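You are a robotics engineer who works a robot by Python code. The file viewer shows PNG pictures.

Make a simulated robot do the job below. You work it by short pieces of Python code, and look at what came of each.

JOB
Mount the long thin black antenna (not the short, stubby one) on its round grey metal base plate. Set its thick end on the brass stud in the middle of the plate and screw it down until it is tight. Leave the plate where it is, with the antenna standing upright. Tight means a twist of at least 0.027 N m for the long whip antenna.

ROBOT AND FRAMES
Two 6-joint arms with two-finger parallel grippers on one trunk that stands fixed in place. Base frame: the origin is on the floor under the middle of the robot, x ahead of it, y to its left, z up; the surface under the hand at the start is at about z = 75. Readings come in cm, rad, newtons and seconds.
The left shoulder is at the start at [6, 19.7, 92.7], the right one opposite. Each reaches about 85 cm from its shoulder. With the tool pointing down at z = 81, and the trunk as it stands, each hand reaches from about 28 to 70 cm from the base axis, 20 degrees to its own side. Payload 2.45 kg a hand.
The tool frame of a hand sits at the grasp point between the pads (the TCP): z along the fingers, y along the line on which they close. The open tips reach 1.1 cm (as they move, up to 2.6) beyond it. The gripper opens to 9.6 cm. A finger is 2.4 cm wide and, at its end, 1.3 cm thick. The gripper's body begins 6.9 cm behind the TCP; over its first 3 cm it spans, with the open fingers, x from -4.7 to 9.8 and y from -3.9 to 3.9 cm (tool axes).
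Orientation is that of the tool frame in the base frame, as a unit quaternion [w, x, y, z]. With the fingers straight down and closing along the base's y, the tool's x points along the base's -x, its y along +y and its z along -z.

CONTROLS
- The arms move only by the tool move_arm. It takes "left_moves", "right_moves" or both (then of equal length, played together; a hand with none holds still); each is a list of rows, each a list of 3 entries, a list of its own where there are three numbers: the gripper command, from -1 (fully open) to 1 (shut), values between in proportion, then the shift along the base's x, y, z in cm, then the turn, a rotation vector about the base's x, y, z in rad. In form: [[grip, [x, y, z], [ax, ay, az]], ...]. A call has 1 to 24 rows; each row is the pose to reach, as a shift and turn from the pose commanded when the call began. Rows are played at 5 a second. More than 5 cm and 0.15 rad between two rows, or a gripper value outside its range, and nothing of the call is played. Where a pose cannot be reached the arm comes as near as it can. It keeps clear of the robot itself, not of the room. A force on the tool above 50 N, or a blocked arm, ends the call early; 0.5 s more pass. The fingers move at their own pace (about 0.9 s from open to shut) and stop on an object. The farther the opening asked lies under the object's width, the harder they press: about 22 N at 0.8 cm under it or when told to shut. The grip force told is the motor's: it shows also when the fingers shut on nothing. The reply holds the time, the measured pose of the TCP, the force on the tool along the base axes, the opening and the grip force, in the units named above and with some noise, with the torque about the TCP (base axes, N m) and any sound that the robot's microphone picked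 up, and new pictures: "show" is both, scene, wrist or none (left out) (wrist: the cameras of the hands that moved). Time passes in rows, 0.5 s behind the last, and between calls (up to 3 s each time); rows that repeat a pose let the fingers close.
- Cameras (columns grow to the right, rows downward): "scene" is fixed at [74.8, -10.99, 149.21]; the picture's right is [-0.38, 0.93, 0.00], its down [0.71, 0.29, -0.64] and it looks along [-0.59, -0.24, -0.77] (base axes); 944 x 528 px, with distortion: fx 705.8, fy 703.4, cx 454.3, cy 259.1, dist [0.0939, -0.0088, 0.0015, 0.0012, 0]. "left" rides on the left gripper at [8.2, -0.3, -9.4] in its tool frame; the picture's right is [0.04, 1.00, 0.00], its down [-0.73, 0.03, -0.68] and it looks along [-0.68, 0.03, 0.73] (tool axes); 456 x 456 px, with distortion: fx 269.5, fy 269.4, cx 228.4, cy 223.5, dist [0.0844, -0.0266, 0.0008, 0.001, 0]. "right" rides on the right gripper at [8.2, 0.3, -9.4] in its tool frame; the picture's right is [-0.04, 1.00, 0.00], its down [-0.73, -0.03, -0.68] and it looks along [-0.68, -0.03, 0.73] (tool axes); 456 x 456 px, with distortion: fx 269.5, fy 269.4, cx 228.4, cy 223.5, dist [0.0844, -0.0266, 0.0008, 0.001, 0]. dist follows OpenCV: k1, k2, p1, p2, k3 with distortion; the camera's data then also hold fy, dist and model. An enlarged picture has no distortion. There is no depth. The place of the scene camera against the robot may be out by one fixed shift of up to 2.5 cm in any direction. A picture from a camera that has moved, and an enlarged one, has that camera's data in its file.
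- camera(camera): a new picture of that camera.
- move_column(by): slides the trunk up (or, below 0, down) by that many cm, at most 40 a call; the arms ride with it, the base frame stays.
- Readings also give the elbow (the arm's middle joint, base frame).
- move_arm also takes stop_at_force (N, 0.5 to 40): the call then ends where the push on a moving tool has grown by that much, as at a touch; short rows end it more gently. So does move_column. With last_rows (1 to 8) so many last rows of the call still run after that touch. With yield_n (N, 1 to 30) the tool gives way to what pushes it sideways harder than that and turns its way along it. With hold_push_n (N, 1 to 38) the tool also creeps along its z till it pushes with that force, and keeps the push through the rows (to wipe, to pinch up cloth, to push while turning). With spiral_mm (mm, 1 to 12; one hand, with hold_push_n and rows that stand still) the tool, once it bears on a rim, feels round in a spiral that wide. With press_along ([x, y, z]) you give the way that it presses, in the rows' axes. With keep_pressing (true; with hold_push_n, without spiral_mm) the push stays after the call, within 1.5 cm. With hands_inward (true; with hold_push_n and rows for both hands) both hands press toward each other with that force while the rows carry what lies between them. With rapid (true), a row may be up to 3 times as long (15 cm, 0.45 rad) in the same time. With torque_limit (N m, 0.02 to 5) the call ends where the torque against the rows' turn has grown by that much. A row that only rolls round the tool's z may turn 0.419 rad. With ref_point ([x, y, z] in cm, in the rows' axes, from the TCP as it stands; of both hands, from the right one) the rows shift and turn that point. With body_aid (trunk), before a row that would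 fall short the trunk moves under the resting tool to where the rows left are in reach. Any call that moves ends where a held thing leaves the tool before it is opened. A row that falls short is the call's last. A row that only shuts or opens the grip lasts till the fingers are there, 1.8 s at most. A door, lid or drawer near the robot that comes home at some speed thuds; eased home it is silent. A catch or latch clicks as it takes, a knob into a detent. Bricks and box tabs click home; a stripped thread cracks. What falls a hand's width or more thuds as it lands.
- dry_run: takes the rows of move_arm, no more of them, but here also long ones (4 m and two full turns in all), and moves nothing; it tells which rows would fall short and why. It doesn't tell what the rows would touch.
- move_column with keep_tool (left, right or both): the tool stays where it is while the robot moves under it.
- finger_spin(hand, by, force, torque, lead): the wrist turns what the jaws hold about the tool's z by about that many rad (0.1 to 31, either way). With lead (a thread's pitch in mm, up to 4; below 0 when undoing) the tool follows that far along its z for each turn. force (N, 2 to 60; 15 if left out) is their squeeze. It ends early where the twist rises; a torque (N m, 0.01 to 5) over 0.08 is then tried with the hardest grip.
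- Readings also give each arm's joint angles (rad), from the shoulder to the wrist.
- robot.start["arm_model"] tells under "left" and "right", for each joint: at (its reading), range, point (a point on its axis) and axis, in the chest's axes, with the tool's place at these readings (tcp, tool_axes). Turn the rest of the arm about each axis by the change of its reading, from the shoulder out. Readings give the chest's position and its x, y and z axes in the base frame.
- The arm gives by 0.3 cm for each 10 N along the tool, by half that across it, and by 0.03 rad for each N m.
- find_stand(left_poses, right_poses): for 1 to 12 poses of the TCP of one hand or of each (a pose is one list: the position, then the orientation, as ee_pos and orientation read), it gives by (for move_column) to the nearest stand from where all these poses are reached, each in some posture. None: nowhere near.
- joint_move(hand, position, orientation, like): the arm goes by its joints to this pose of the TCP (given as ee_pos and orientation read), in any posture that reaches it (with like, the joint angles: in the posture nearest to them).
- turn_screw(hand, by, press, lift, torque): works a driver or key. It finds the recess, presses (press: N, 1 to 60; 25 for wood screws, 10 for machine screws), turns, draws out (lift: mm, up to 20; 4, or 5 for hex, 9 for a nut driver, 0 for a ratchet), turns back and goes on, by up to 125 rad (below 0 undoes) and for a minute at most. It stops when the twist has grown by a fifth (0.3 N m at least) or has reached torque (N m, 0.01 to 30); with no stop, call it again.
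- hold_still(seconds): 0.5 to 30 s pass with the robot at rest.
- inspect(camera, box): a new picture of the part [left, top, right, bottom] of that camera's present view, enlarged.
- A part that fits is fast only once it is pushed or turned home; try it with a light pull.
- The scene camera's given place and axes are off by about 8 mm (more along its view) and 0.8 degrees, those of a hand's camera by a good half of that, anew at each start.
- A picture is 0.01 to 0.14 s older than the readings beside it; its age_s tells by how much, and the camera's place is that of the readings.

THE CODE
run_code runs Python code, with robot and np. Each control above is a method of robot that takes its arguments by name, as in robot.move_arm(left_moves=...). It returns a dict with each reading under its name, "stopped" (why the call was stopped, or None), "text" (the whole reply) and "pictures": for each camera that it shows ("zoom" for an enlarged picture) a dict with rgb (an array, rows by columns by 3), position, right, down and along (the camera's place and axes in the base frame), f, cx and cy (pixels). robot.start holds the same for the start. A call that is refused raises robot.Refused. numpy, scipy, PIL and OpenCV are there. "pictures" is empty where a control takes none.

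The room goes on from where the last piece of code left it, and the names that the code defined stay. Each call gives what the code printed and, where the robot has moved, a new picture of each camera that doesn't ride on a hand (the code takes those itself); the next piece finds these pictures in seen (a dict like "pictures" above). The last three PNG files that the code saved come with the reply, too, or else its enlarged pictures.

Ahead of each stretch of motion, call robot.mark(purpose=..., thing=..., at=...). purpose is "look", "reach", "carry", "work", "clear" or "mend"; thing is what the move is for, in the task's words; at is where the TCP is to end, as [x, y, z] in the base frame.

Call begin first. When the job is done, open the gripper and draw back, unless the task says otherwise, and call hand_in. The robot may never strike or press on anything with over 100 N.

Request:
begin()

```text
The code runs in /workdir/runs/start0.
time_s: 0.0
left_ee_pos: [43.6, -4.85, 100.07]
left_orientation: [-0.001, -0.002, 1.0, -0.001]
left_wrist_force: [-0.1, 0.4, -0.7]
left_ft_torque: [-0.01, -0.02, -0.03]
left_grip_width: 9.6
left_grip_force: 0.1
left_joint angles: [-0.723, 0.607, 0.0, 1.3, -0.258, 1.475, 0.78]
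left_elbow: [22.68, 14.86, 121.61]
right_ee_pos: [31.47, -40.45, 96.63]
right_orientation: [-0.001, 0.0, 1.0, 0.001]
right_wrist_force: [-0.1, 0.4, -0.7]
right_ft_torque: [-0.01, 0.0, 0.0]
right_grip_width: 9.61
right_grip_force: 0.0
right_joint angles: [0.391, -0.145, 0.0, 1.904, -0.339, 1.262, -0.307]
right_elbow: [5.08, -30.62, 124.45]
trunk travel left (down, up): [-40.2, 18.8]
chest position: [-0.04, 0.06, 92.5]
chest axes: [[1.0, 0.0002, -0.0004], [-0.0002, 1.0, 0.0], [0.0004, 0.0, 1.0]]
at 0 s; pictures: scene
```

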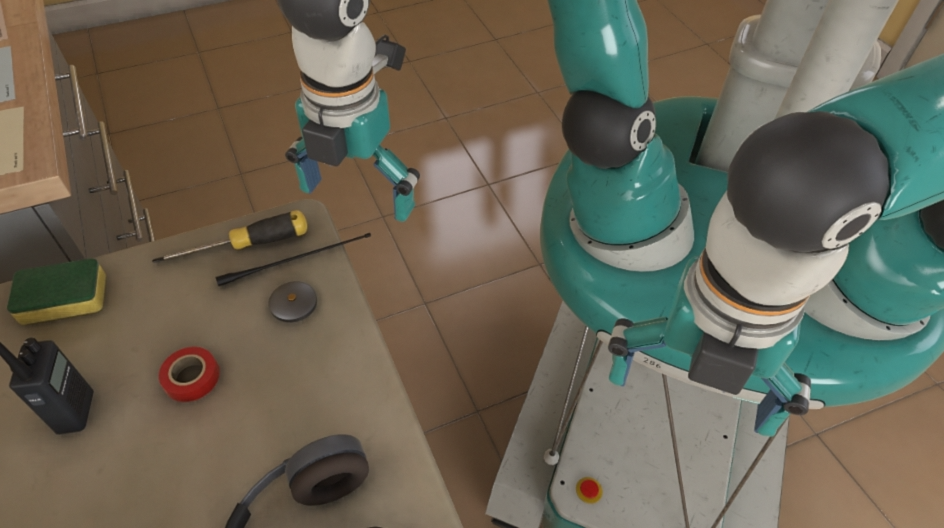

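```python
import numpy as np, cv2
from PIL import Image
print(robot.start.keys())
print(robot.start['arm_model'])
p=robot.start['pictures']['scene']
print({k:v for k,v in p.items() if k!='rgb'})
def save(n,p):
    Image.fromarray(np.asarray(p['rgb']).astype(np.uint8)).save(n)
z=robot.inspect(camera='scene',box=[190,190,390,340]); print(z['text'])
z1=z['pictures']['zoom']; save('z1.png',z1); print({k:v for k,v in z1.items() if k!='rgb'}, z1['rgb'].shape)
r=robot.camera(camera='right'); pr0=r['pictures']['right']; save('r.png',pr0); print({k:v for k,v in pr0.items() if k!='rgb'})
r=robot.camera(camera='left'); pl0=r['pictures']['left']; save('l.png',pl0)
```

```text
dict_keys(['stopped', 'text', 'time_s', 'left_ee_pos', 'left_orientation', 'left_wrist_force', 'left_ft_torque', 'left_grip_width', 'left_grip_force', 'left_joint angles', 'left_elbow', 'right_ee_pos', 'right_orientation', 'right_wrist_force', 'right_ft_torque', 'right_grip_width', 'right_grip_force', 'right_joint angles', 'right_elbow', 'trunk travel left (down, up)', 'chest position', 'chest axes', 'pictures', 'arm_model'])
{'left': {'at': [-0.72274, 0.60772, 0.0, 1.29957, -0.25813, 1.47428, 0.78016], 'range': [[-2.25147, 2.25147], [-1.46608, 2.05949], [0.0, 0.0], [0.03491, 2.56563], [-2.86234, 2.86234], [-2.00713, 2.00713], [-3.00197, 3.00197]], 'point': [[5.97, 14.3, -14.7], [5.96, 19.72, 0.15], [10.26, 18.99, 9.2], [22.47, 14.77, 29.07], [29.81, 8.8, 31.61], [43.54, -4.77, 29.75], [43.53, -4.78, 22.75]], 'axis': [[-0.0004, 0.3429, 0.9394], [0.6615, 0.7045, -0.2569], [0.0, 0.0, 0.0], [0.6615, 0.7045, -0.2569], [-0.708, 0.6997, 0.0957], [0.7027, 0.7115, -0.0029], [0.0016, 0.0025, 1.0]], 'slides': [False, False, False, False, False, False, False], 'tcp': [43.51, -4.82, 7.59], 'tool_axes': [[-1.0, -0.0009, 0.0016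], [-0.0009, 1.0, -0.0025], [-0.0016, -0.0025, -1.0]]}, 'right': {'at': [0.39078, -0.14434, 0.0, 1.90398, -0.33929, 1.26135, -0.30648], 'range': [[-2.25147, 2.25147], [-1.46608, 2.05949], [0.0, 0.0], [0.03491, 2.56563], [-2.86234, 2.86234], [-2.00713, 2.00713], [-3.00197, 3.00197]], 'point': [[5.97, -14.29, -14.7], [5.96, -19.72, 0.15], [4.62, -22.61, 9.68], [4.74, -30.78, 31.92], [13.65, -34.84, 32.34], [31.26, -40.41, 26.44], [31.26, -40.41, 19.44]], 'axis': [[0.0004, 0.3429, -0.9394], [0.3808, 0.8686, 0.3172], [0.0, 0.0, 0.0], [0.3808, 0.8686, 0.3172], [0.9083, -0.2872, -0.3041], [0.3015, 0.9535, 0.0001], [0.0004, 0.0, -1.0]], 'slides': [False, False, False, False, False, False, False], 'tcp': [31.27, -40.41, 4.28], 'tool_axes': [[-1.0, -0.0002, -0.0004], [-0.0002, 1.0, 0.0], [0.0004, 0.0, -1.0]]}}
{'position': array([ 74.8 , -10.99, 149.21]), 'right': array([-0.3799,  0.925 ,  0.    ]), 'down': array([ 0.7138,  0.2932, -0.636 ]), 'along': array([-0.5883, -0.2416, -0.7717]), 'f': 705.8, 'cx': 454.3, 'cy': 259.1, 'fy': 703.4, 'dist': array([ 0.0939, -0.0088,  0.0015,  0.0012,  0.    ]), 'model': 'radial', 'age_s': 0.053}
3.48 times; it has an f, cx and cy of its own
{'position': array([ 74.8 , -10.99, 149.21]), 'right': array([-0.3799,  0.925 ,  0.    ]), 'down': array([ 0.7138,  0.2932, -0.636 ]), 'along': array([-0.5883, -0.2416, -0.7717]), 'f': 2457.7, 'cx': 1038.6, 'cy': 241.0, 'age_s': 0.053} (523, 944, 3)
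{'position': array([ 23.09, -40.1 , 106.04]), 'right': array([ 4.010e-02,  9.992e-01, -8.000e-04]), 'down': array([ 0.7331, -0.0288,  0.6794]), 'along': array([ 0.6789, -0.0279, -0.7337]), 'f': 269.5, 'cx': 228.4, 'cy': 223.5, 'fy': 269.4, 'dist': array([ 0.0844, -0.0266,  0.0008,  0.001 ,  0.    ]), 'model': 'radial', 'age_s': 0.036}
at 0 s; pictures: z1.png, r.png, l.png
```

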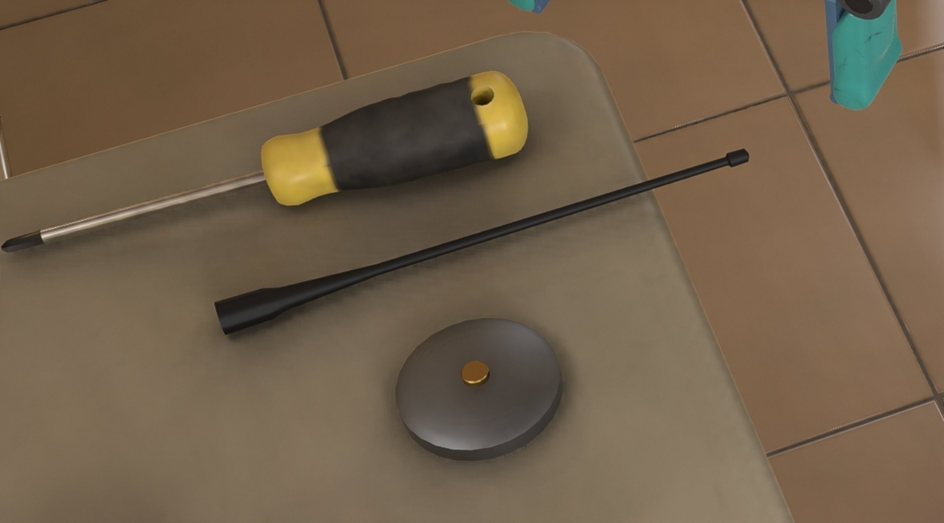

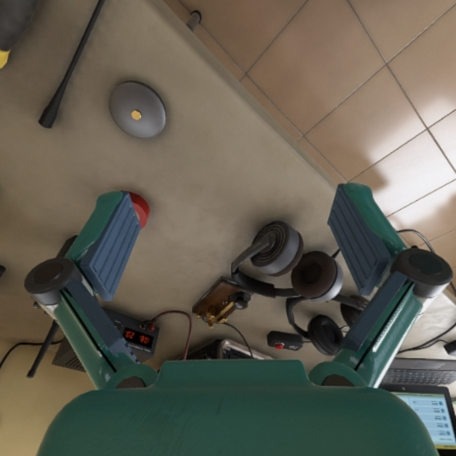

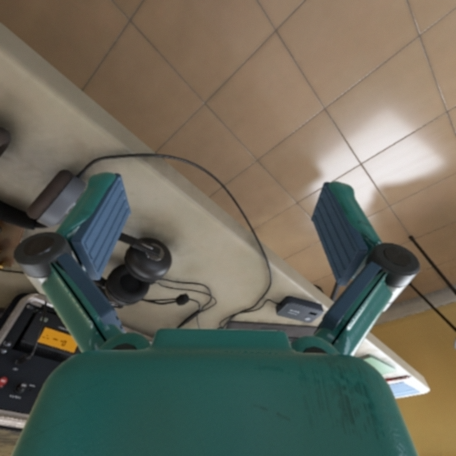

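```python
def zoom(cam,box,name=None):
    z=robot.inspect(camera=cam,box=box)['pictures']['zoom']
    if name: save(name,z)
    return z
zr1=zoom('right',[90,60,180,150],'a.png')
zr2=zoom('right',[0,0,150,150],'b.png')
zs2=zoom('scene',[255,270,335,330],'c.png')
for z in (zr1,zr2,zs2): print({k:v for k,v in z.items() if k!='rgb'}, z['rgb'].shape)
```

```text
{'position': array([ 23.09, -40.1 , 106.04]), 'right': array([ 4.010e-02,  9.992e-01, -8.000e-04]), 'down': array([ 0.7331, -0.0288,  0.6794]), 'along': array([ 0.6789, -0.0279, -0.7337]), 'f': 1394.4, 'cx': 700.2, 'cy': 826.5, 'age_s': 0.036} (456, 456, 3)
{'position': array([ 23.09, -40.1 , 106.04]), 'right': array([ 4.010e-02,  9.992e-01, -8.000e-04]), 'down': array([ 0.7331, -0.0288,  0.6794]), 'along': array([ 0.6789, -0.0279, -0.7337]), 'f': 855.2, 'cx': 694.3, 'cy': 679.5, 'age_s': 0.036} (456, 456, 3)
{'position': array([ 74.8 , -10.99, 149.21]), 'right': array([-0.3799,  0.925 ,  0.    ]), 'down': array([ 0.7138,  0.2932, -0.636 ]), 'along': array([-0.5883, -0.2416, -0.7717]), 'f': 6141.0, 'cx': 1850.7, 'cy': -93.6, 'age_s': 0.053} (523, 944, 3)
at 0 s; pictures: a.png, b.png, c.png
```

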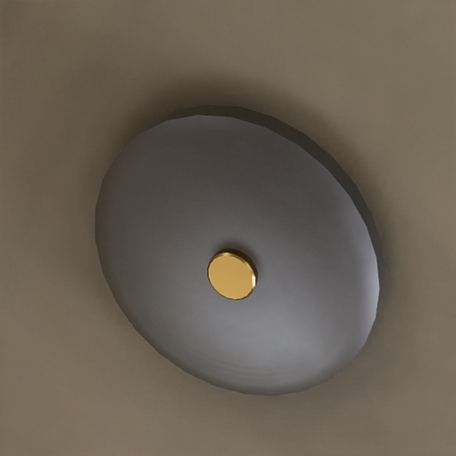

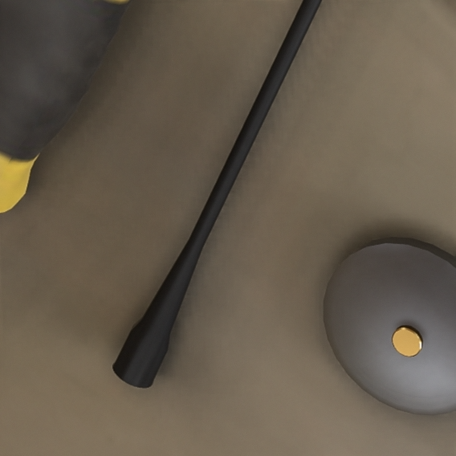

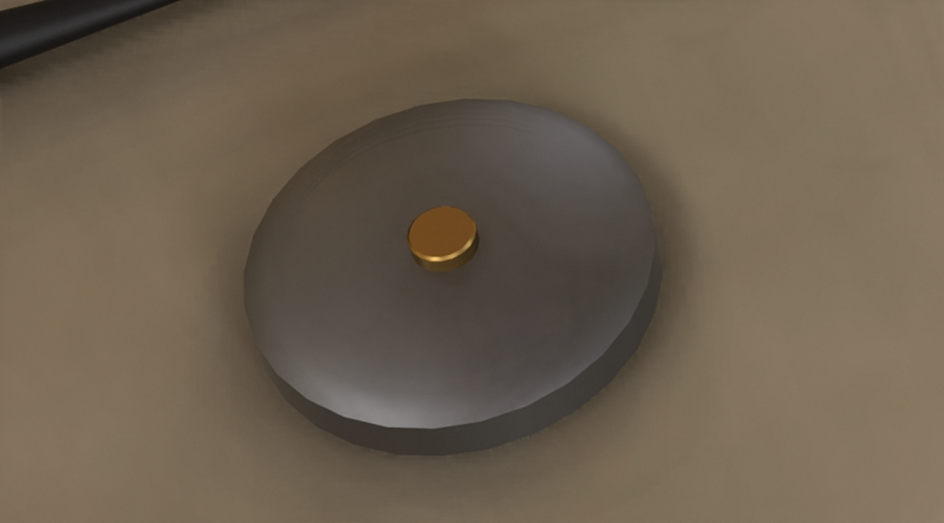

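```python
def ray(p,u,v):
    if 'dist' in p and p.get('dist') is not None:
        K=np.array([[p['f'],0,p['cx']],[0,p.get('fy',p['f']),p['cy']],[0,0,1]])
        x,y=cv2.undistortPoints(np.array([[[u,v]]],float),K,np.array(p['dist'])).ravel()
    else:
        x=(u-p['cx'])/p['f']; y=(v-p['cy'])/p['f']
    d=np.array(p['along'])+x*np.array(p['right'])+y*np.array(p['down'])
    return np.array(p['position'],float),d/np.linalg.norm(d)
def proj(p,X):
    d=np.array(X,float)-p['position']
    c=np.array([d@p['right'],d@p['down'],d@p['along']])
    if 'dist' in p and p.get('dist') is not None:
        K=np.array([[p['f'],0,p['cx']],[0,p.get('fy',p['f']),p['cy']],[0,0,1]])
        return cv2.projectPoints(c.reshape(1,3),np.zeros(3),np.zeros(3),K,np.array(p['dist']))[0].ravel()
    return np.array([p['cx']+p['f']*c[0]/c[2],p['cy']+p['f']*c[1]/c[2]])
def onz(p,u,v,z):
    o,d=ray(p,u,v); return o+d*(z-o[2])/d[2]
def tri(rs):
    A=np.zeros((3,3));b=np.zeros(3)
    for o,d in rs:
        M=np.eye(3)-np.outer(d,d);A+=M;b+=M@o
    X=np.linalg.solve(A,b)
    return X,[np.linalg.norm(np.cross(X-o,d)) for o,d in rs]
np.set_printoptions(precision=3,suppress=True)
print('stud',tri([ray(zr1,231,276),ray(zs2,442,232)]))
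print('thick end',tri([ray(zr2,132,378),ray(z1,220,318)]))
for z in (75,75.6,76.5):
    print(z,'stud',onz(zr1,231,276,z),onz(zs2,442,232,z))
    print(z,'thick',onz(zr2,132,378,z),onz(z1,220,318,z))
    print(z,'tip',onz(zr2,312,0,z),onz(z1,748,155,z))
zf=zoom('scene',[270,120,440,240],'a.png')
zt=zoom('scene',[205,250,295,300],'b.png')
zt2=zoom('right',[20,80,80,140],'c.png')
```

```text
stud (array([ 33.684, -49.976,  77.74 ]), [np.float64(0.08740705781747123), np.float64(0.08740705781746054)])
thick end (array([ 34.803, -60.173,  77.14 ]), [np.float64(0.021087623537660704), np.float64(0.021087623537643256)])
75 stud [ 34.741 -51.031  75.   ] [ 32.112 -51.369  75.   ]
75 thick [ 35.666 -61.631  75.   ] [ 33.609 -61.659  75.   ]
75 tip [ 25.004 -51.112  75.   ] [ 18.521 -46.759  75.   ]
75.6 stud [ 34.516 -50.82   75.6  ] [ 32.457 -51.042  75.6  ]
75.6 thick [ 35.423 -61.215  75.6  ] [ 33.942 -61.25   75.6  ]
75.6 tip [ 24.967 -50.899  75.6  ] [ 18.976 -46.47   75.6  ]
76.5 stud [ 34.178 -50.503  76.5  ] [ 32.975 -50.553  76.5  ]
76.5 thick [ 35.058 -60.591  76.5  ] [ 34.441 -60.635  76.5  ]
76.5 tip [ 24.911 -50.58   76.5  ] [ 19.659 -46.036  76.5  ]
at 0 s; pictures: a.png, b.png, c.png
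```

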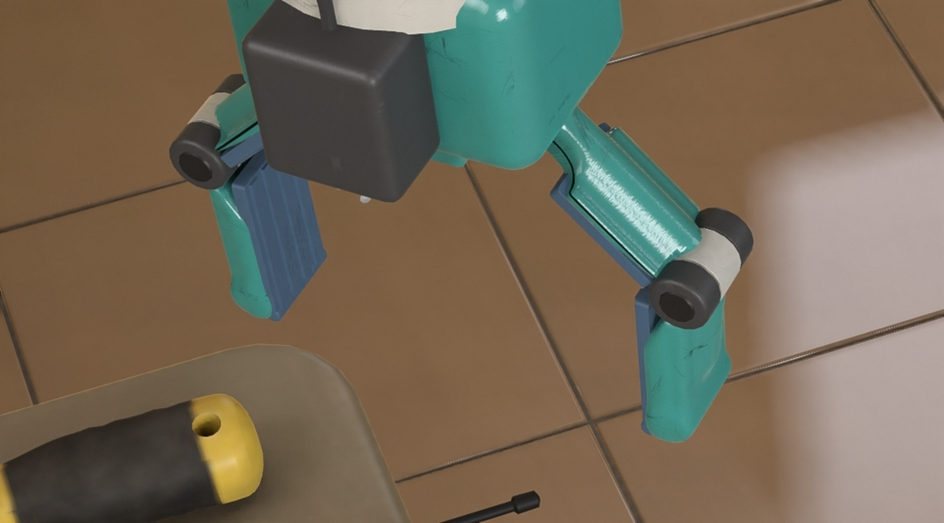

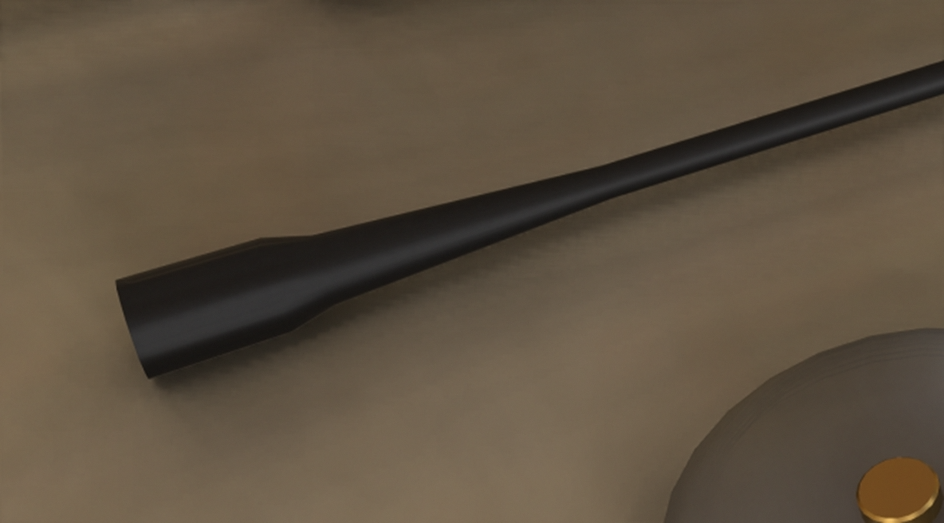

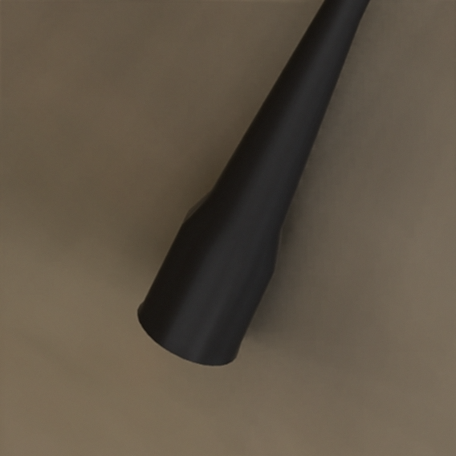

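```python
from scipy.spatial.transform import Rotation as Rot
def q2R(q): return Rot.from_quat([q[1],q[2],q[3],q[0]]).as_matrix()
def R2q(R):
    q=Rot.from_matrix(R).as_quat(); return [q[3],q[0],q[1],q[2]]
S=robot.start
def overlay(p,pts,name):
    im=np.ascontiguousarray(p['rgb']).astype(np.uint8).copy()
    for X in pts:
        u,v=proj(p,X); cv2.drawMarker(im,(int(round(u)),int(round(v))),(255,0,0),cv2.MARKER_CROSS,9,1)
    Image.fromarray(im).save(name)
def tips(r,h):
    R=q2R(r[h+'_orientation']);P=np.array(r[h+'_ee_pos']);w=r[h+'_grip_width']/2
    return [P+R@np.array([sx*1.2,sy*w,1.1]) for sy in(-1,1) for sx in (-1,1)]
overlay(zf,tips(S,'right'),'a.png')
zfl=zoom('scene',[590,300,830,450]); overlay(zfl,tips(S,'left'),'b.png')
overlay(pr0,tips(S,'right'),'c.png')
print([proj(zf,X) for X in tips(S,'right')],[proj(zfl,X) for X in tips(S,'left')],[proj(pr0,X) for X in tips(S,'right')])
print(zf['f'],zfl['f'])
```

```text
[array([254.863, 359.836]), array([303.807, 294.892]), array([612.655, 471.39 ]), array([656.304, 402.249])] [array([153.842, 342.479]), array([178.952, 256.903]), array([585.309, 491.274]), array([600.434, 398.359])] [array([138.468, 223.925]), array([124.496, 186.383]), array([322.119, 218.84 ]), array([332.714, 179.679])]
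3074.7 2467.1
at 0 s; pictures: a.png, b.png, c.png
```

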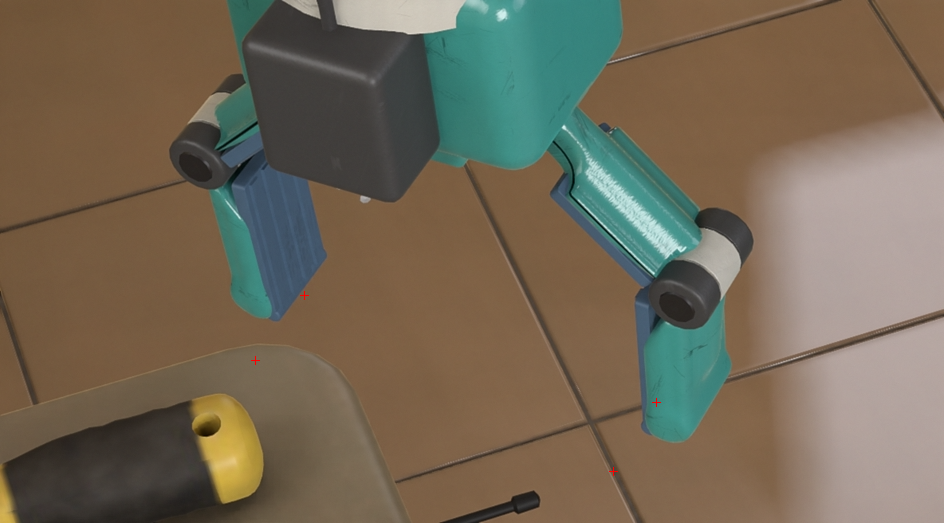

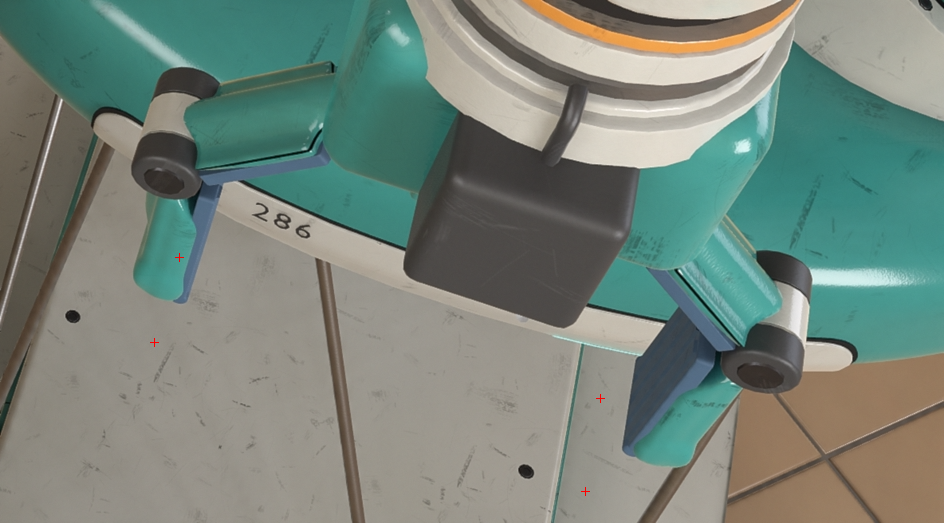

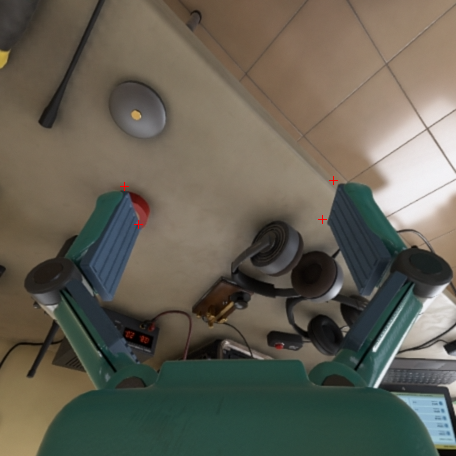

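```python
zA=zoom('right',[85,175,165,255],'a.png'); zB=zoom('right',[310,170,390,250],'b.png')
ztip=zoom('scene',[320,215,390,260],'c.png')
def frame(zv,xv):
    zv=np.array(zv,float);zv/=np.linalg.norm(zv);xv=np.array(xv,float);xv-=zv*(xv@zv);xv/=np.linalg.norm(xv)
    return np.column_stack([xv,np.cross(zv,xv),zv])
a=np.array([0.71,-0.70,0.0])
for name,xv in (('cam up',[0,0,1]),('cam down',[0,0,-1]),('cam +',[.7,.71,0]),('cam -',[-.7,-.71,0])):
    R=frame(a,xv)
    for back in (0,4):
        P=np.array([20.4,-47.3,75.6])-a*back
        try:
            r=robot.find_stand(right_poses=[list(P)+R2q(R)]); print(name,back,r['text'])
        except Exception as e: print(name,e)
```

```text
cam up 0 by: -40.0
cam up 4 by: -40.0
cam down 0 by: -40.0
cam down 4 by: -40.0
cam + 0 by: -40.0
cam + 4 by: -40.0
cam - 0 by: -40.0
cam - 4 by: -40.0
at 0 s; pictures: scene, a.png, b.png, c.png
```

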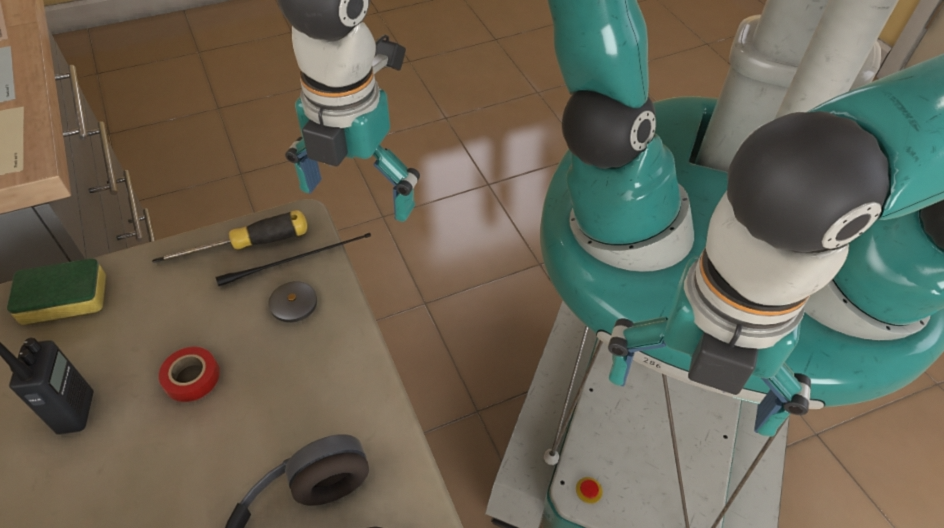

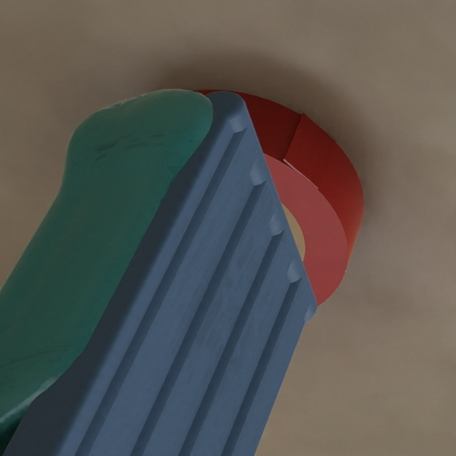

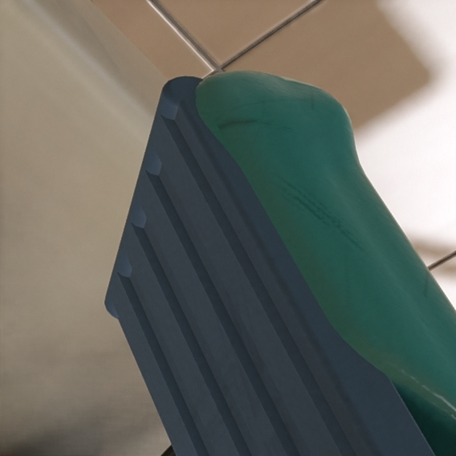

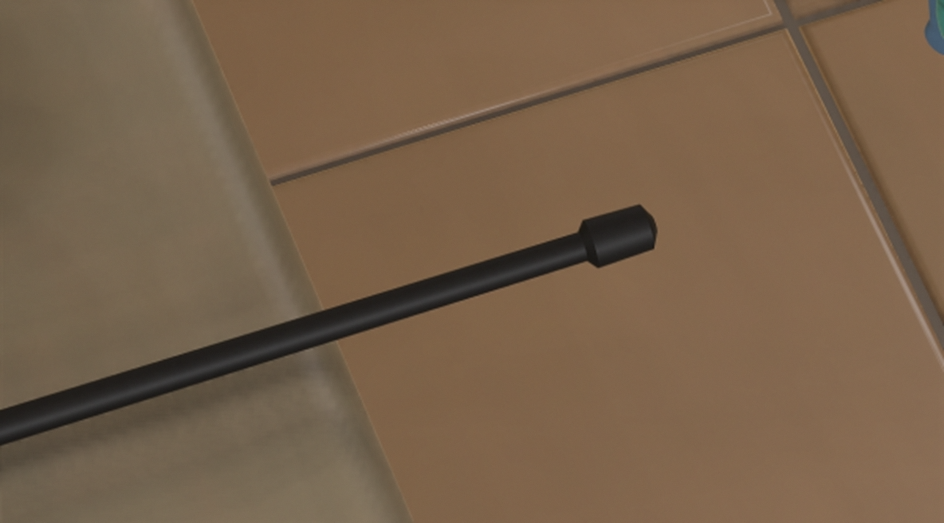

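```python
from scipy.optimize import least_squares
AM=S['arm_model']
def fk(h,q,chest=(-0.04,0.06,92.5),allp=False):
    m=AM[h];R=np.eye(3);t=np.zeros(3);pts=[]
    for i in range(7):
        p=np.array(m['point'][i]);pts.append(R@p+t+chest)
        ax=np.array(m['axis'][i])
        if np.linalg.norm(ax)<.5: continue
        Ri=Rot.from_rotvec(ax/np.linalg.norm(ax)*(q[i]-m['at'][i])).as_matrix()
        t=R@(p-Ri@p)+t;R=R@Ri
    P=R@np.array(m['tcp'])+t+chest; Rt=R@np.array(m['tool_axes']).T
    return (P,Rt,pts) if allp else (P,Rt)
idx=[0,1,3,4,5,6]
def ik1(h,P,R,q0,dz=0):
    rg=np.array(AM[h]['range'])[idx]
    def f(x):
        q=np.zeros(7);q[idx]=x
        p,r=fk(h,q,(-0.04,0.06,92.5+dz))
        return np.r_[p-P,20*Rot.from_matrix(r@R.T).as_rotvec()]
    s=least_squares(f,np.clip(np.array(q0)[idx],rg[:,0]+1e-4,rg[:,1]-1e-4),bounds=(rg[:,0],rg[:,1]),max_nfev=60)
    q=np.zeros(7);q[idx]=s.x
    return q,np.linalg.norm(s.fun)
def ikall(h,P,R,dz=0,n=10):
    rg=np.array(AM[h]['range']);out=[];rs=np.random.RandomState(0);best=(None,1e9)
    for k in range(n):
        q0=S[h+'_joint angles'] if k==0 else rs.uniform(rg[:,0],rg[:,1])
        q,e=ik1(h,P,R,q0,dz)
        if e<best[1]:best=(q,e)
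        if e<0.05 and all(np.abs(q-o).max()>.1 for o in out): out.append(q)
    return out,best
print(fk('right',S['right_joint angles']))
R=frame(a,[0,0,1])
for dz in (18,10,0,-10,-20,-30,-40):
    o,b=ikall('right',np.array([20.4,-47.3,75.6]),R,dz,8); print(dz,o,b)
```

```text
(array([ 31.207, -40.349,  96.797]), array([[-1., -0.,  0.],
       [-0.,  1.,  0.],
       [-0.,  0., -1.]]))
18 [] (array([ 1.671,  1.485,  0.   ,  2.111,  2.044,  2.007, -0.674]), np.float64(1.281275355212454))
10 [] (array([ 1.701,  1.272,  0.   ,  2.392,  1.977,  2.007, -0.753]), np.float64(1.6727992011261703))
0 [] (array([ 1.734,  1.034,  0.   ,  2.566,  1.881,  2.007, -0.734]), np.float64(3.0283375950606297))
-10 [] (array([ 1.787,  0.708,  0.   ,  2.566,  1.782,  1.938, -0.47 ]), np.float64(7.527430692489852))
-20 [] (array([ 1.907, -0.12 ,  0.   ,  2.566,  1.722,  1.533,  0.392]), np.float64(8.664683922972804))
-30 [] (array([ 1.91 , -0.706,  0.   ,  2.566,  1.746,  1.268,  0.977]), np.float64(4.903205843918558))
-40 [array([-1.214, -1.224,  0.   ,  2.527, -1.923,  1.867, -2.195]), array([ 1.926, -0.936,  0.   ,  2.527,  1.84 ,  1.196,  1.197]), array([ 1.924, -0.937,  0.   ,  2.527, -1.301, -1.194, -1.945])] (array([ 1.926, -0.936,  0.   ,  2.527,  1.84 ,  1.196,  1.197]), np.float64(1.7369792087945942e-14))
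at 0 s; pictures: none, as the robot has not moved
```

```python
def adj(p,dp,dr):
    Rr=Rot.from_rotvec(dr).as_matrix(); o={k:v for k,v in p.items()}
    o['position']=np.array(p['position'])+dp
    for k in('right','down','along'): o[k]=Rr@np.array(p[k])
    return o
def adjh(p,Rt,dp,dr): return adj(p,Rt@dp,Rt@dr)
RR0=q2R(S['right_orientation']);PR0=np.array(S['right_ee_pos']);RL0=q2R(S['left_orientation']);PL0=np.array(S['left_ee_pos'])
def res0(x):
    sp,sr,hp,hr=x[0:3],x[3:6],x[6:9],x[9:12]; hw,tz,wy=x[12:15]; stud=x[15:18]; thick=x[18:21]
    r=list(sp/1.2)+list(sr/0.009)+list(hp/0.28)+list(hr/0.005)+[(hw-1.15)/.1,(tz-1.05)/.1,(wy-4.8)/.05]
    c=lambda P,R,sx,sy:P+R@np.array([sx*hw,sy*wy,tz])
    for pic,P,R,sx,sy,uv in [(zf,PR0,RR0,-1,-1,(277,320)),(zf,PR0,RR0,1,-1,(326,255)),(zf,PR0,RR0,-1,1,(642,431)),(zfl,PL0,RL0,-1,-1,(186,303)),(zfl,PL0,RL0,-1,1,(624,453)),(zfl,PL0,RL0,1,1,(637,362))]:
        r+=list((proj(adj(pic,sp,sr),c(P,R,sx,sy))-uv)/4)
    for pic,sx,sy,uv in [(zA,1,-1,(243,94)),(zA,-1,-1,(318,310)),(zB,1,1,(165,79)),(zB,-1,1,(104,308))]:
        r+=list((proj(adjh(pic,RR0,hp,hr),c(PR0,RR0,sx,sy))-uv)/5)
    r+=list((proj(adjh(zr1,RR0,hp,hr),stud)-(231,276))/1.5)+list((proj(adj(zs2,sp,sr),stud)-(442,232))/3)
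    r+=list((proj(adjh(zt2,RR0,hp,hr),thick)-(187,336))/5)+list((proj(adj(zt,sp,sr),thick)-(133,329))/4)
    return np.array(r)
x0=np.r_[np.zeros(12),1.15,1.05,4.8,33.7,-50,76,35,-60,75.7]
s=least_squares(res0,x0);X0=s.x;print(X0,s.fun); print(np.sqrt(np.diag(np.linalg.inv(s.jac.T@s.jac))))
sc=lambda p:adj(p,X0[0:3],X0[3:6])
for z in (75.3,X0[20]-.3):
    print('tip',onz(sc(ztip),657,228,z),'edge',onz(sc(ztip),330,325,z-.6),onz(sc(ztip),191,0,z-.6),onz(sc(S['pictures']['scene']),462,526,z-.6))
```

```text
[  0.576  -0.35   -0.765  -0.001  -0.002   0.      0.113  -0.199   0.148
  -0.001   0.001   0.001   1.216   1.026   4.815  34.028 -50.698  76.265
  35.095 -61.215  75.54 ] [ 0.48  -0.292 -0.637 -0.146 -0.226  0.023  0.404 -0.709  0.527 -0.27
  0.287  0.299  0.658 -0.241  0.31   0.293  0.105  0.387 -0.023 -0.657
  0.057 -0.086  0.486 -0.146  0.146  0.239 -0.592 -0.301  0.059  0.074
 -0.39   0.172  0.611 -0.081 -0.462 -0.086  0.041  0.12   0.05   0.248
 -0.122 -0.155 -0.123]
[0.345 0.315 0.378 0.004 0.007 0.003 0.082 0.067 0.122 0.004 0.005 0.004
 0.024 0.094 0.031 0.093 0.119 0.221 0.109 0.189 0.245]
tip [ 20.117 -46.617  75.3  ] edge [ 22.515 -49.818  74.7  ] [ 18.483 -53.897  74.7  ] [ 51.77  -20.361  74.7  ]
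tip [ 20.071 -46.646  75.24 ] edge [ 22.472 -49.849  74.64 ] [ 18.436 -53.932  74.64 ] [ 51.75  -20.368  74.64 ]
at 0 s; pictures: none, as the robot has not moved
```

```python
TIP=np.array([20.0,-46.7,75.15]);BASE=np.array([35.1,-61.2,75.6]);STUD=X0[15:18].copy()
print(np.linalg.norm(BASE-TIP),np.degrees(np.arctan2(*(BASE-TIP)[[1,0]])))
def dirv(yaw,pit):
    y,p=np.radians([yaw,pit]);return np.array([np.cos(y)*np.cos(p),np.sin(y)*np.cos(p),-np.sin(p)])
Pg=np.array([20.4,-47.1,75.2])
for yaw in (-52,-48,-44,-40):
  for pit in (-1.5,3,8,15,25):
    R=frame(dirv(yaw,pit),[0,0,1]); out=[]
    for dz in (18,14,10,5,0):
        q,e=ik1('right',Pg,R,[1.67,1.4,0,2.1,2.0,1.9,-.67],dz); out.append((dz,round(float(e),2),round(float(q[3]),2),round(float(q[5]),2)))
    print(yaw,pit,out,robot.find_stand(right_poses=[list(Pg)+R2q(R)])['text'])
for dz in (18,10,0):
    print(dz,ikall('right',np.array([34,-50.7,96.5]),frame([0,0,-1],dirv(-44,0)),dz,8)[0])
```

```text
20.939496173499496 -43.838758091685996
-52 -1.5 [(18, 3.63, 2.11, 2.01), (14, 3.91, 2.26, 2.01), (10, 4.05, 2.4, 2.01), (5, 4.08, 2.56, 2.01), (0, 4.91, 2.57, 2.01)] by: None
-52 3 [(18, 2.91, 2.17, 2.01), (14, 3.21, 2.32, 2.01), (10, 3.37, 2.45, 2.01), (5, 3.51, 2.57, 2.01), (0, 5.07, 2.57, 2.01)] by: None
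-52 8 [(18, 2.13, 2.24, 2.01), (14, 2.45, 2.38, 2.01), (10, 2.62, 2.51, 2.01), (5, 3.32, 2.57, 2.01), (0, 5.59, 2.57, 2.01)] by: None
-52 15 [(18, 1.05, 2.32, 2.01), (14, 1.38, 2.46, 2.01), (10, 1.62, 2.57, 2.01), (5, 3.96, 2.57, 2.01), (0, 6.77, 2.57, 2.01)] by: -40.0
-52 25 [(18, 0.0, 2.43, 1.95), (14, 0.0, 2.56, 1.98), (10, 2.64, 2.57, 1.97), (5, 5.85, 2.57, 1.88), (0, 8.5, 2.57, 1.6)] by: -40.0
-48 -1.5 [(18, 2.5, 2.1, 2.01), (14, 2.77, 2.24, 2.01), (10, 2.91, 2.38, 2.01), (5, 2.94, 2.54, 2.01), (0, 3.76, 2.57, 2.01)] by: None
-48 3 [(18, 1.77, 2.15, 2.01), (14, 2.06, 2.3, 2.01), (10, 2.22, 2.43, 2.01), (5, 2.32, 2.57, 2.01), (0, 4.07, 2.57, 2.01)] by: None
-48 8 [(18, 1.01, 2.22, 2.01), (14, 1.32, 2.36, 2.01), (10, 1.49, 2.49, 2.01), (5, 2.26, 2.57, 2.01), (0, 4.82, 2.57, 2.01)] by: None
-48 15 [(18, 0.0, 2.31, 2.01), (14, 0.31, 2.45, 2.01), (10, 0.52, 2.57, 2.01), (5, 3.36, 2.57, 2.01), (0, 6.2, 2.57, 1.91)] by: None
-48 25 [(18, 0.0, 2.42, 1.87), (14, 0.0, 2.55, 1.89), (10, 2.26, 2.57, 1.86), (5, 5.29, 2.57, 1.75), (0, 7.7, 2.57, 1.51)] by: None
-44 -1.5 [(18, 1.38, 2.08, 2.01), (14, 1.63, 2.22, 2.01), (10, 1.77, 2.36, 2.01), (5, 1.8, 2.52, 2.01), (0, 2.66, 2.57, 2.01)] by: -40.0
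-44 3 [(18, 0.63, 2.14, 2.01), (14, 0.91, 2.28, 2.01), (10, 1.07, 2.42, 2.01), (5, 1.12, 2.57, 2.01), (0, 3.21, 2.57, 2.01)] by: -40.0
-44 8 [(18, 0.0, 2.2, 2.0), (14, 0.18, 2.35, 2.01), (10, 0.35, 2.48, 2.01), (5, 1.39, 2.57, 2.01), (0, 4.2, 2.57, 1.97)] by: -40.0
-44 15 [(18, 0.0, 2.29, 1.92), (14, 0.0, 2.43, 1.94), (10, 0.0, 2.56, 1.95), (5, 2.86, 2.57, 1.9), (0, 5.54, 2.57, 1.8)] by: 10.0
-44 25 [(18, 0.0, 2.4, 1.79), (14, 0.0, 2.53, 1.8), (10, 1.8, 2.57, 1.77), (5, 4.66, 2.57, 1.65), (0, 6.87, 2.57, 1.45)] by: None
-40 -1.5 [(18, 0.25, 2.05, 2.01), (14, 0.49, 2.2, 2.01), (10, 0.63, 2.34, 2.01), (5, 0.67, 2.5, 2.01), (0, 1.68, 2.57, 2.01)] by: -40.0
-40 3 [(18, 0.0, 2.12, 1.97), (14, 0.0, 2.26, 1.99), (10, 0.0, 2.4, 2.0), (5, 0.0, 2.55, 2.0), (0, 2.58, 2.57, 1.97)] by: 10.0
-40 8 [(18, 0.0, 2.19, 1.92), (14, 0.0, 2.33, 1.93), (10, 0.0, 2.46, 1.94), (5, 0.87, 2.57, 1.93), (0, 3.57, 2.57, 1.87)] by: 10.0
-40 15 [(18, 0.0, 2.28, 1.83), (14, 0.0, 2.41, 1.85), (10, 0.0, 2.53, 1.86), (5, 2.28, 2.57, 1.81), (0, 4.8, 2.57, 1.71)] by: 10.0
-40 25 [(18, 0.0, 2.38, 1.71), (14, 0.0, 2.51, 1.72), (10, 1.26, 2.57, 1.68), (5, 3.96, 2.57, 1.57), (0, 6.01, 2.57, 1.4)] by: -40.0
18 [array([ 0.755,  0.288,  0.   ,  1.874, -0.368,  0.77 , -2.89 ]), array([ 0.755,  0.288,  0.   ,  1.875,  2.774, -0.769,  0.251])]
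10 [array([ 0.7  ,  0.16 ,  0.   ,  1.775, -0.317,  1.   , -2.929]), array([ 0.701,  0.159,  0.   ,  1.775,  2.825, -1.   ,  0.212])]
0 [array([ 0.624,  0.072,  0.   ,  1.555, -0.292,  1.315, -2.952]), array([ 0.625,  0.072,  0.   ,  1.556,  2.85 , -1.315,  0.189])]
at 0 s; pictures: scene
```

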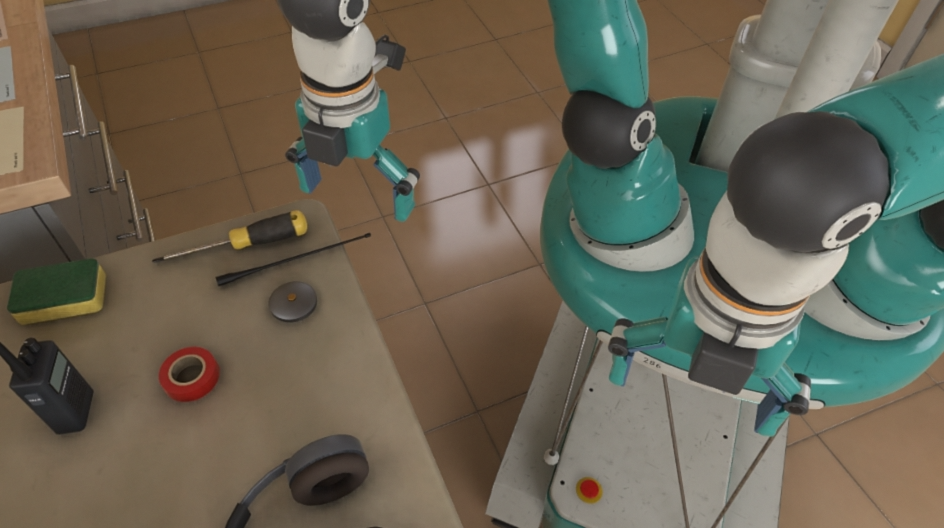

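```python
from scipy.ndimage import map_coordinates
def centerline(p,A,B,half,n=30,t0=0,t1=1):
    g=np.asarray(p['rgb']).astype(float)[:,:,0]
    A=np.array(A,float);B=np.array(B,float);d=(B-A)/np.linalg.norm(B-A);nn=np.array([-d[1],d[0]]);out=[]
    ss=np.arange(-half,half,0.25)
    for t in np.linspace(t0,t1,n):
        c=A+t*(B-A)
        prof=np.mean([map_coordinates(g,[(c+k*d)[1]+ss*nn[1],(c+k*d)[0]+ss*nn[0]],order=1,mode='nearest') for k in(-2,-1,0,1,2)],axis=0)
        gr=np.convolve(np.gradient(prof),np.ones(5)/5,'same')
        i0=np.argmin(gr[:len(ss)//2]);i1=len(ss)//2+np.argmax(gr[len(ss)//2:])
        m=(ss[i0]+ss[i1])/2;out.append([*(c+m*nn),ss[i1]-ss[i0],m])
    return np.array(out)
cs=centerline(sc(z1),(220,318),(748,155),14,20,.35,.93); cr=centerline(zr2,(132,378),(312,0),20,14,.4,.95)
print(cs[:,2:].T,cr[:,2:].T)
def plane(p,pts):
    D=np.array([ray(p,u,v)[1] for u,v in pts]);n=np.linalg.svd(D)[2][-1];return n,n@p['position']
hc=lambda p,Rt:adjh(p,Rt,X0[6:9],X0[9:12])
n1,d1=plane(sc(z1),np.r_[cs[:,:2],[[220,318]]*5]);n2,d2=plane(hc(zr2,RR0),np.r_[cr[:,:2],[[132.5,377]]*5])
ax=np.cross(n1,n2);ax/=np.linalg.norm(ax);ax*=np.sign(ax[0]);print(ax,np.degrees(np.arcsin(ax[2])),np.degrees(np.arctan2(ax[1],ax[0])))
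def onplane(p,u,v,n,d):
    o,r=ray(p,u,v);return o+r*(d-n@o)/(n@r)
TIP=onplane(sc(ztip),657,226,n2,d2);BASE=onplane(sc(zt),133,329,n2,d2);print(TIP,BASE,np.linalg.norm(BASE-TIP))
DZ=16
Rg=frame(dirv(-37.5,-1.5),[0,0,1]);Pg=TIP+ax*0.6
qg,e=ik1('right',Pg,Rg,[1.67,1.4,0,2.1,2.0,1.9,-.67],DZ);print(qg,e)
Ppre=Pg-Rg[:,2]*1.5+[0,0,3.5]
qp,e=ik1('right',Ppre,Rg,qg,DZ);print(qp,e)
q0=np.array(S['right_joint angles'])
for t in np.linspace(0,1,11):
    P,R,pts=fk('right',q0+(qp-q0)*t,(0,0,92.5+DZ),True);print(round(t,1),P,R[:,2],R[:,0],pts[3],pts[5])
print(robot.find_stand(right_poses=[list(Pg)+R2q(Rg),list(Ppre)+R2q(Rg)])['text'])
```

```text
[[11.25  11.    11.    10.75  10.75  10.5   10.5   10.25  10.25  10.
  10.     9.75   9.5    9.5    9.5    9.5    9.25   9.25   9.     9.   ]
 [-0.375 -0.5   -0.5   -0.375 -0.375 -0.5   -0.5   -0.625 -0.625 -0.75
  -0.75  -0.625 -0.75  -0.75  -0.75  -0.75  -0.875 -0.875 -1.    -1.   ]] [[16.5   16.5   16.25  16.75  16.5   16.5   16.75  16.75  16.75  16.75
  17.    17.25  17.    17.   ]
 [-0.75  -0.75  -0.625 -0.625 -0.5   -0.5   -0.375 -0.375 -0.375 -0.375
  -0.25  -0.125 -0.25   0.   ]]
[ 0.711 -0.703 -0.001] -0.07703413505003574 -44.667563703153846
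[ 20.222 -46.546  75.477] [ 35.084 -61.218  75.512] 20.884328464452423
[ 1.687  1.455  0.     2.127  1.933  1.993 -0.706] 1.3368299213725756e-09
[ 1.749  1.386  0.     2.26   1.847  1.986 -0.783] 3.295071640440797e-14
0.0 [ 31.247 -40.409 112.797] [ 0.  0. -1.] [-1. -0. -0.] [  4.72  -30.772 140.422] [ 31.238 -40.414 134.957]
0.1 [ 29.382 -36.855 107.154] [-0.177  0.307 -0.935] [-0.976  0.071  0.208] [  9.248 -32.984 139.413] [ 33.307 -43.665 127.874]
0.2 [ 27.978 -33.258 103.593] [-0.246  0.61  -0.753] [-0.914  0.111  0.389] [ 12.945 -35.975 137.287] [ 33.438 -46.782 120.277]
0.3 [ 27.676 -30.41  101.704] [-0.183  0.852 -0.49 ] [-0.836  0.127  0.534] [ 15.527 -39.485 134.162] [ 31.74  -49.3   112.554]
0.4 [ 28.551 -29.095 100.722] [ 0.003  0.981 -0.196] [-0.754  0.131  0.644] [ 16.802 -43.197 130.197] [ 28.483 -50.825 105.068]
0.5 [ 30.099 -29.805  99.743] [0.272 0.96  0.072] [-0.673  0.136  0.727] [ 16.687 -46.76  125.58 ] [ 24.066 -51.068  98.138]
0.6 [ 31.417 -32.522  97.968] [0.561 0.783 0.268] [-0.587  0.148  0.796] [ 15.214 -49.824 120.518] [ 18.98  -49.873  92.025]
0.7 [ 31.507 -36.652  94.897] [0.801 0.478 0.36 ] [-0.482  0.16   0.861] [ 12.529 -52.068 115.221] [ 13.748 -47.234  86.915]
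0.8 [ 29.614 -41.128  90.439] [0.936 0.097 0.339] [-0.351  0.156  0.923] [  8.875 -53.225 109.89 ] [  8.88  -43.287  82.921]
0.9 [ 25.491 -44.67   84.91 ] [ 0.933 -0.288  0.218] [-0.193  0.114  0.975] [  4.581 -53.113 104.706] [  4.825 -38.296  80.079]
1.0 [ 19.499 -46.115  78.937] [ 0.793 -0.609  0.026] [-0.021  0.016  1.   ] [  0.024 -51.648  99.823] [  1.925 -32.629  78.358]
by: 10.0
at 0 s; pictures: scene
```

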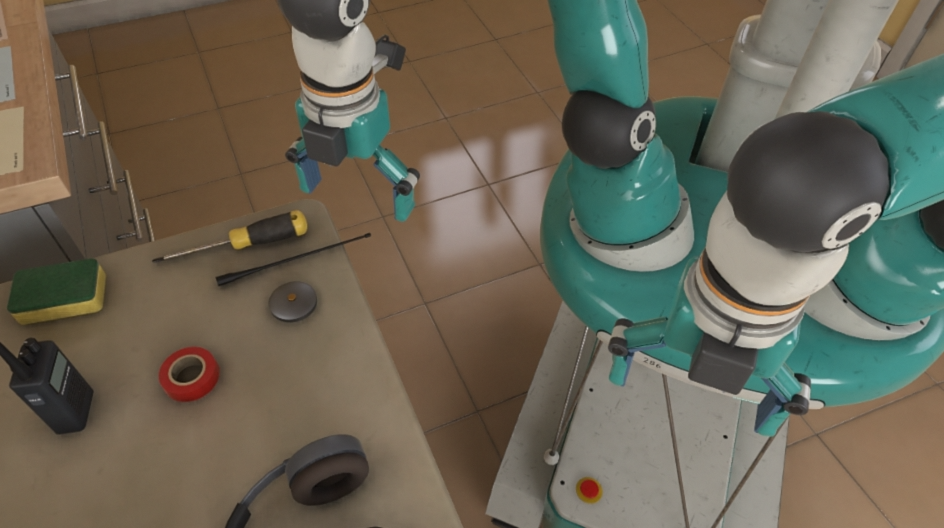

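```python
Rg=frame(dirv(-38,0),[0,0,1]);Pg=TIP+ax*0.6;Ppre=Pg-Rg[:,2]*1.2+[0,0,3.0]
robot.mark(purpose='reach',thing='long thin black antenna',at=[float(v) for v in Pg])
r=robot.move_column(by=16);print(r['text'])
def pose(r,h='right'): return np.array(r[h+'_ee_pos']),q2R(r[h+'_orientation'])
def mkrows(P0,R0,poses,grips):
    if np.isscalar(grips): grips=[grips]*len(poses)
    return [[float(g),[float(v) for v in P-P0],[float(v) for v in Rot.from_matrix(R@R0.T).as_rotvec()]] for (P,R),g in zip(poses,grips)]
Pc,Rc=pose(r); r_up=r
pr1=robot.camera(camera='right')['pictures']['right'];save('a.png',pr1)
rv=Rot.from_matrix(Rg@Rc.T).as_rotvec();print(rv,np.linalg.norm(rv))
N=18;q=np.array(r['right_joint angles']);poses=[]
for t in np.linspace(0,1,N+1)[1:]:
    s_=0.5*t+0.5*(3*t*t-2*t**3)
    P=Pc+(Ppre-Pc)*s_;R=Rot.from_rotvec(rv*s_).as_matrix()@Rc;poses.append((P,R))
    q,e=ik1('right',P,R,q,16);print(P,q,round(e,3),fk('right',q,(0,0,108.5),True)[2][5])
rows=mkrows(Pc,Rc,poses,np.linspace(-1,0.0,N))
print(robot.dry_run(right_moves=rows)['text'])
```

```text
time_s: 2.5
left_ee_pos: [43.59, -4.95, 115.79]
left_orientation: [-0.002, -0.002, 1.0, -0.001]
left_wrist_force: [-0.4, -0.3, 0.6]
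left_ft_torque: [0.0, 0.0, -0.01]
left_grip_width: 9.6
left_grip_force: 0.0
left_joint angles: [-0.723, 0.609, 0.0, 1.299, -0.258, 1.475, 0.78]
left_elbow: [22.75, 14.84, 137.59]
right_ee_pos: [31.37, -40.41, 112.55]
right_orientation: [-0.001, 0.0, 1.0, 0.001]
right_wrist_force: [-0.1, 0.4, 0.5]
right_ft_torque: [0.0, 0.02, 0.02]
right_grip_width: 9.61
right_grip_force: 0.1
right_joint angles: [0.391, -0.143, 0.0, 1.904, -0.34, 1.262, -0.307]
right_elbow: [4.72, -30.8, 140.51]
trunk travel left (down, up): [-56.2, 2.8]
chest position: [0.1, -0.04, 108.63]
chest axes: [[1.0, 0.0002, -0.0006], [-0.0002, 1.0, 0.0], [0.0006, 0.0, 1.0]]
[-1.838  0.631  1.842] 2.677904092404003
[ 30.994 -40.598 111.452] [ 0.371 -0.139  0.     1.956 -0.414  1.22  -0.303] 0.0 [ 31.491 -39.374 133.57 ]
[ 30.522 -40.833 110.073] [ 0.343 -0.14   0.     2.027 -0.512  1.173 -0.287] 0.0 [ 31.423 -37.92  132.015]
[ 29.966 -41.11  108.448] [ 0.313 -0.139  0.     2.113 -0.636  1.119 -0.254] 0.0 [ 31.173 -36.199 130.012]
[ 29.337 -41.424 106.614] [ 0.284 -0.131  0.     2.216 -0.789  1.063 -0.195] 0.0 [ 30.663 -34.284 127.532]
[ 28.649 -41.767 104.604] [ 0.26  -0.11   0.     2.331 -0.976  1.014 -0.1  ] 0.0 [ 29.825 -32.274 124.567]
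[ 27.913 -42.134 102.454] [ 0.245 -0.07   0.     2.456 -1.204  0.984  0.04 ] 0.0 [ 28.609 -30.29  121.134]
[ 27.141 -42.519 100.199] [ 0.245  0.008  0.     2.566 -1.449  0.998  0.205] 0.351 [ 27.448 -28.661 117.457]
[ 26.345 -42.916  97.873] [ 0.259  0.151  0.     2.566 -1.576  1.072  0.266] 2.723 [ 28.718 -28.15  114.154]
[ 25.537 -43.32   95.513] [ 0.275  0.341  0.     2.566 -1.714  1.194  0.377] 4.88 [ 29.676 -27.198 109.614]
[ 24.728 -43.723  93.153] [ 0.304  0.614  0.     2.566 -1.858  1.418  0.567] 6.522 [ 29.493 -25.528 103.016]
[ 23.932 -44.12   90.827] [ 0.42   0.991  0.     2.566 -2.028  1.829  0.827] 7.092 [ 25.788 -23.86   94.194]
[ 23.16  -44.505  88.572] [ 0.538  1.122  0.     2.566 -2.169  2.007  0.797] 6.807 [ 23.088 -24.202  91.164]
[ 22.424 -44.872  86.422] [ 0.625  1.118  0.     2.566 -2.324  2.007  0.622] 7.72 [ 22.178 -25.623  90.724]
[ 21.736 -45.215  84.412] [ 0.929  1.071  0.     2.566 -2.862  2.007  0.241] 8.827 [ 18.341 -30.522  89.965]
[ 21.107 -45.529  82.577] [ 0.93   1.093  0.     2.566 -2.862  2.007  0.14 ] 10.118 [ 18.148 -30.139  89.623]
[ 20.551 -45.806  80.953] [ 0.929  1.113  0.     2.566 -2.862  2.007  0.047] 11.627 [ 17.984 -29.765  89.32 ]
[ 20.079 -46.042  79.574] [ 0.927  1.131  0.     2.566 -2.862  2.007 -0.035] 13.068 [ 17.845 -29.421  89.06 ]
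[ 19.703 -46.229  78.476] [ 0.926  1.146  0.     2.566 -2.862  2.007 -0.102] 14.28 [ 17.734 -29.13   88.852]
right hand would fall short: row 7, 8, 9, 10, 11, 12, 13, 14, 15, 16, 17, 18 (row 7: joint 3 at its end (1 is at the shoulder); short by 0.5 cm and 0.035 rad; another posture of the arm reaches the last pose; with body_aid the robot looks for a place from which the rows are in reach)
at 3 s; pictures: scene, a.png
```

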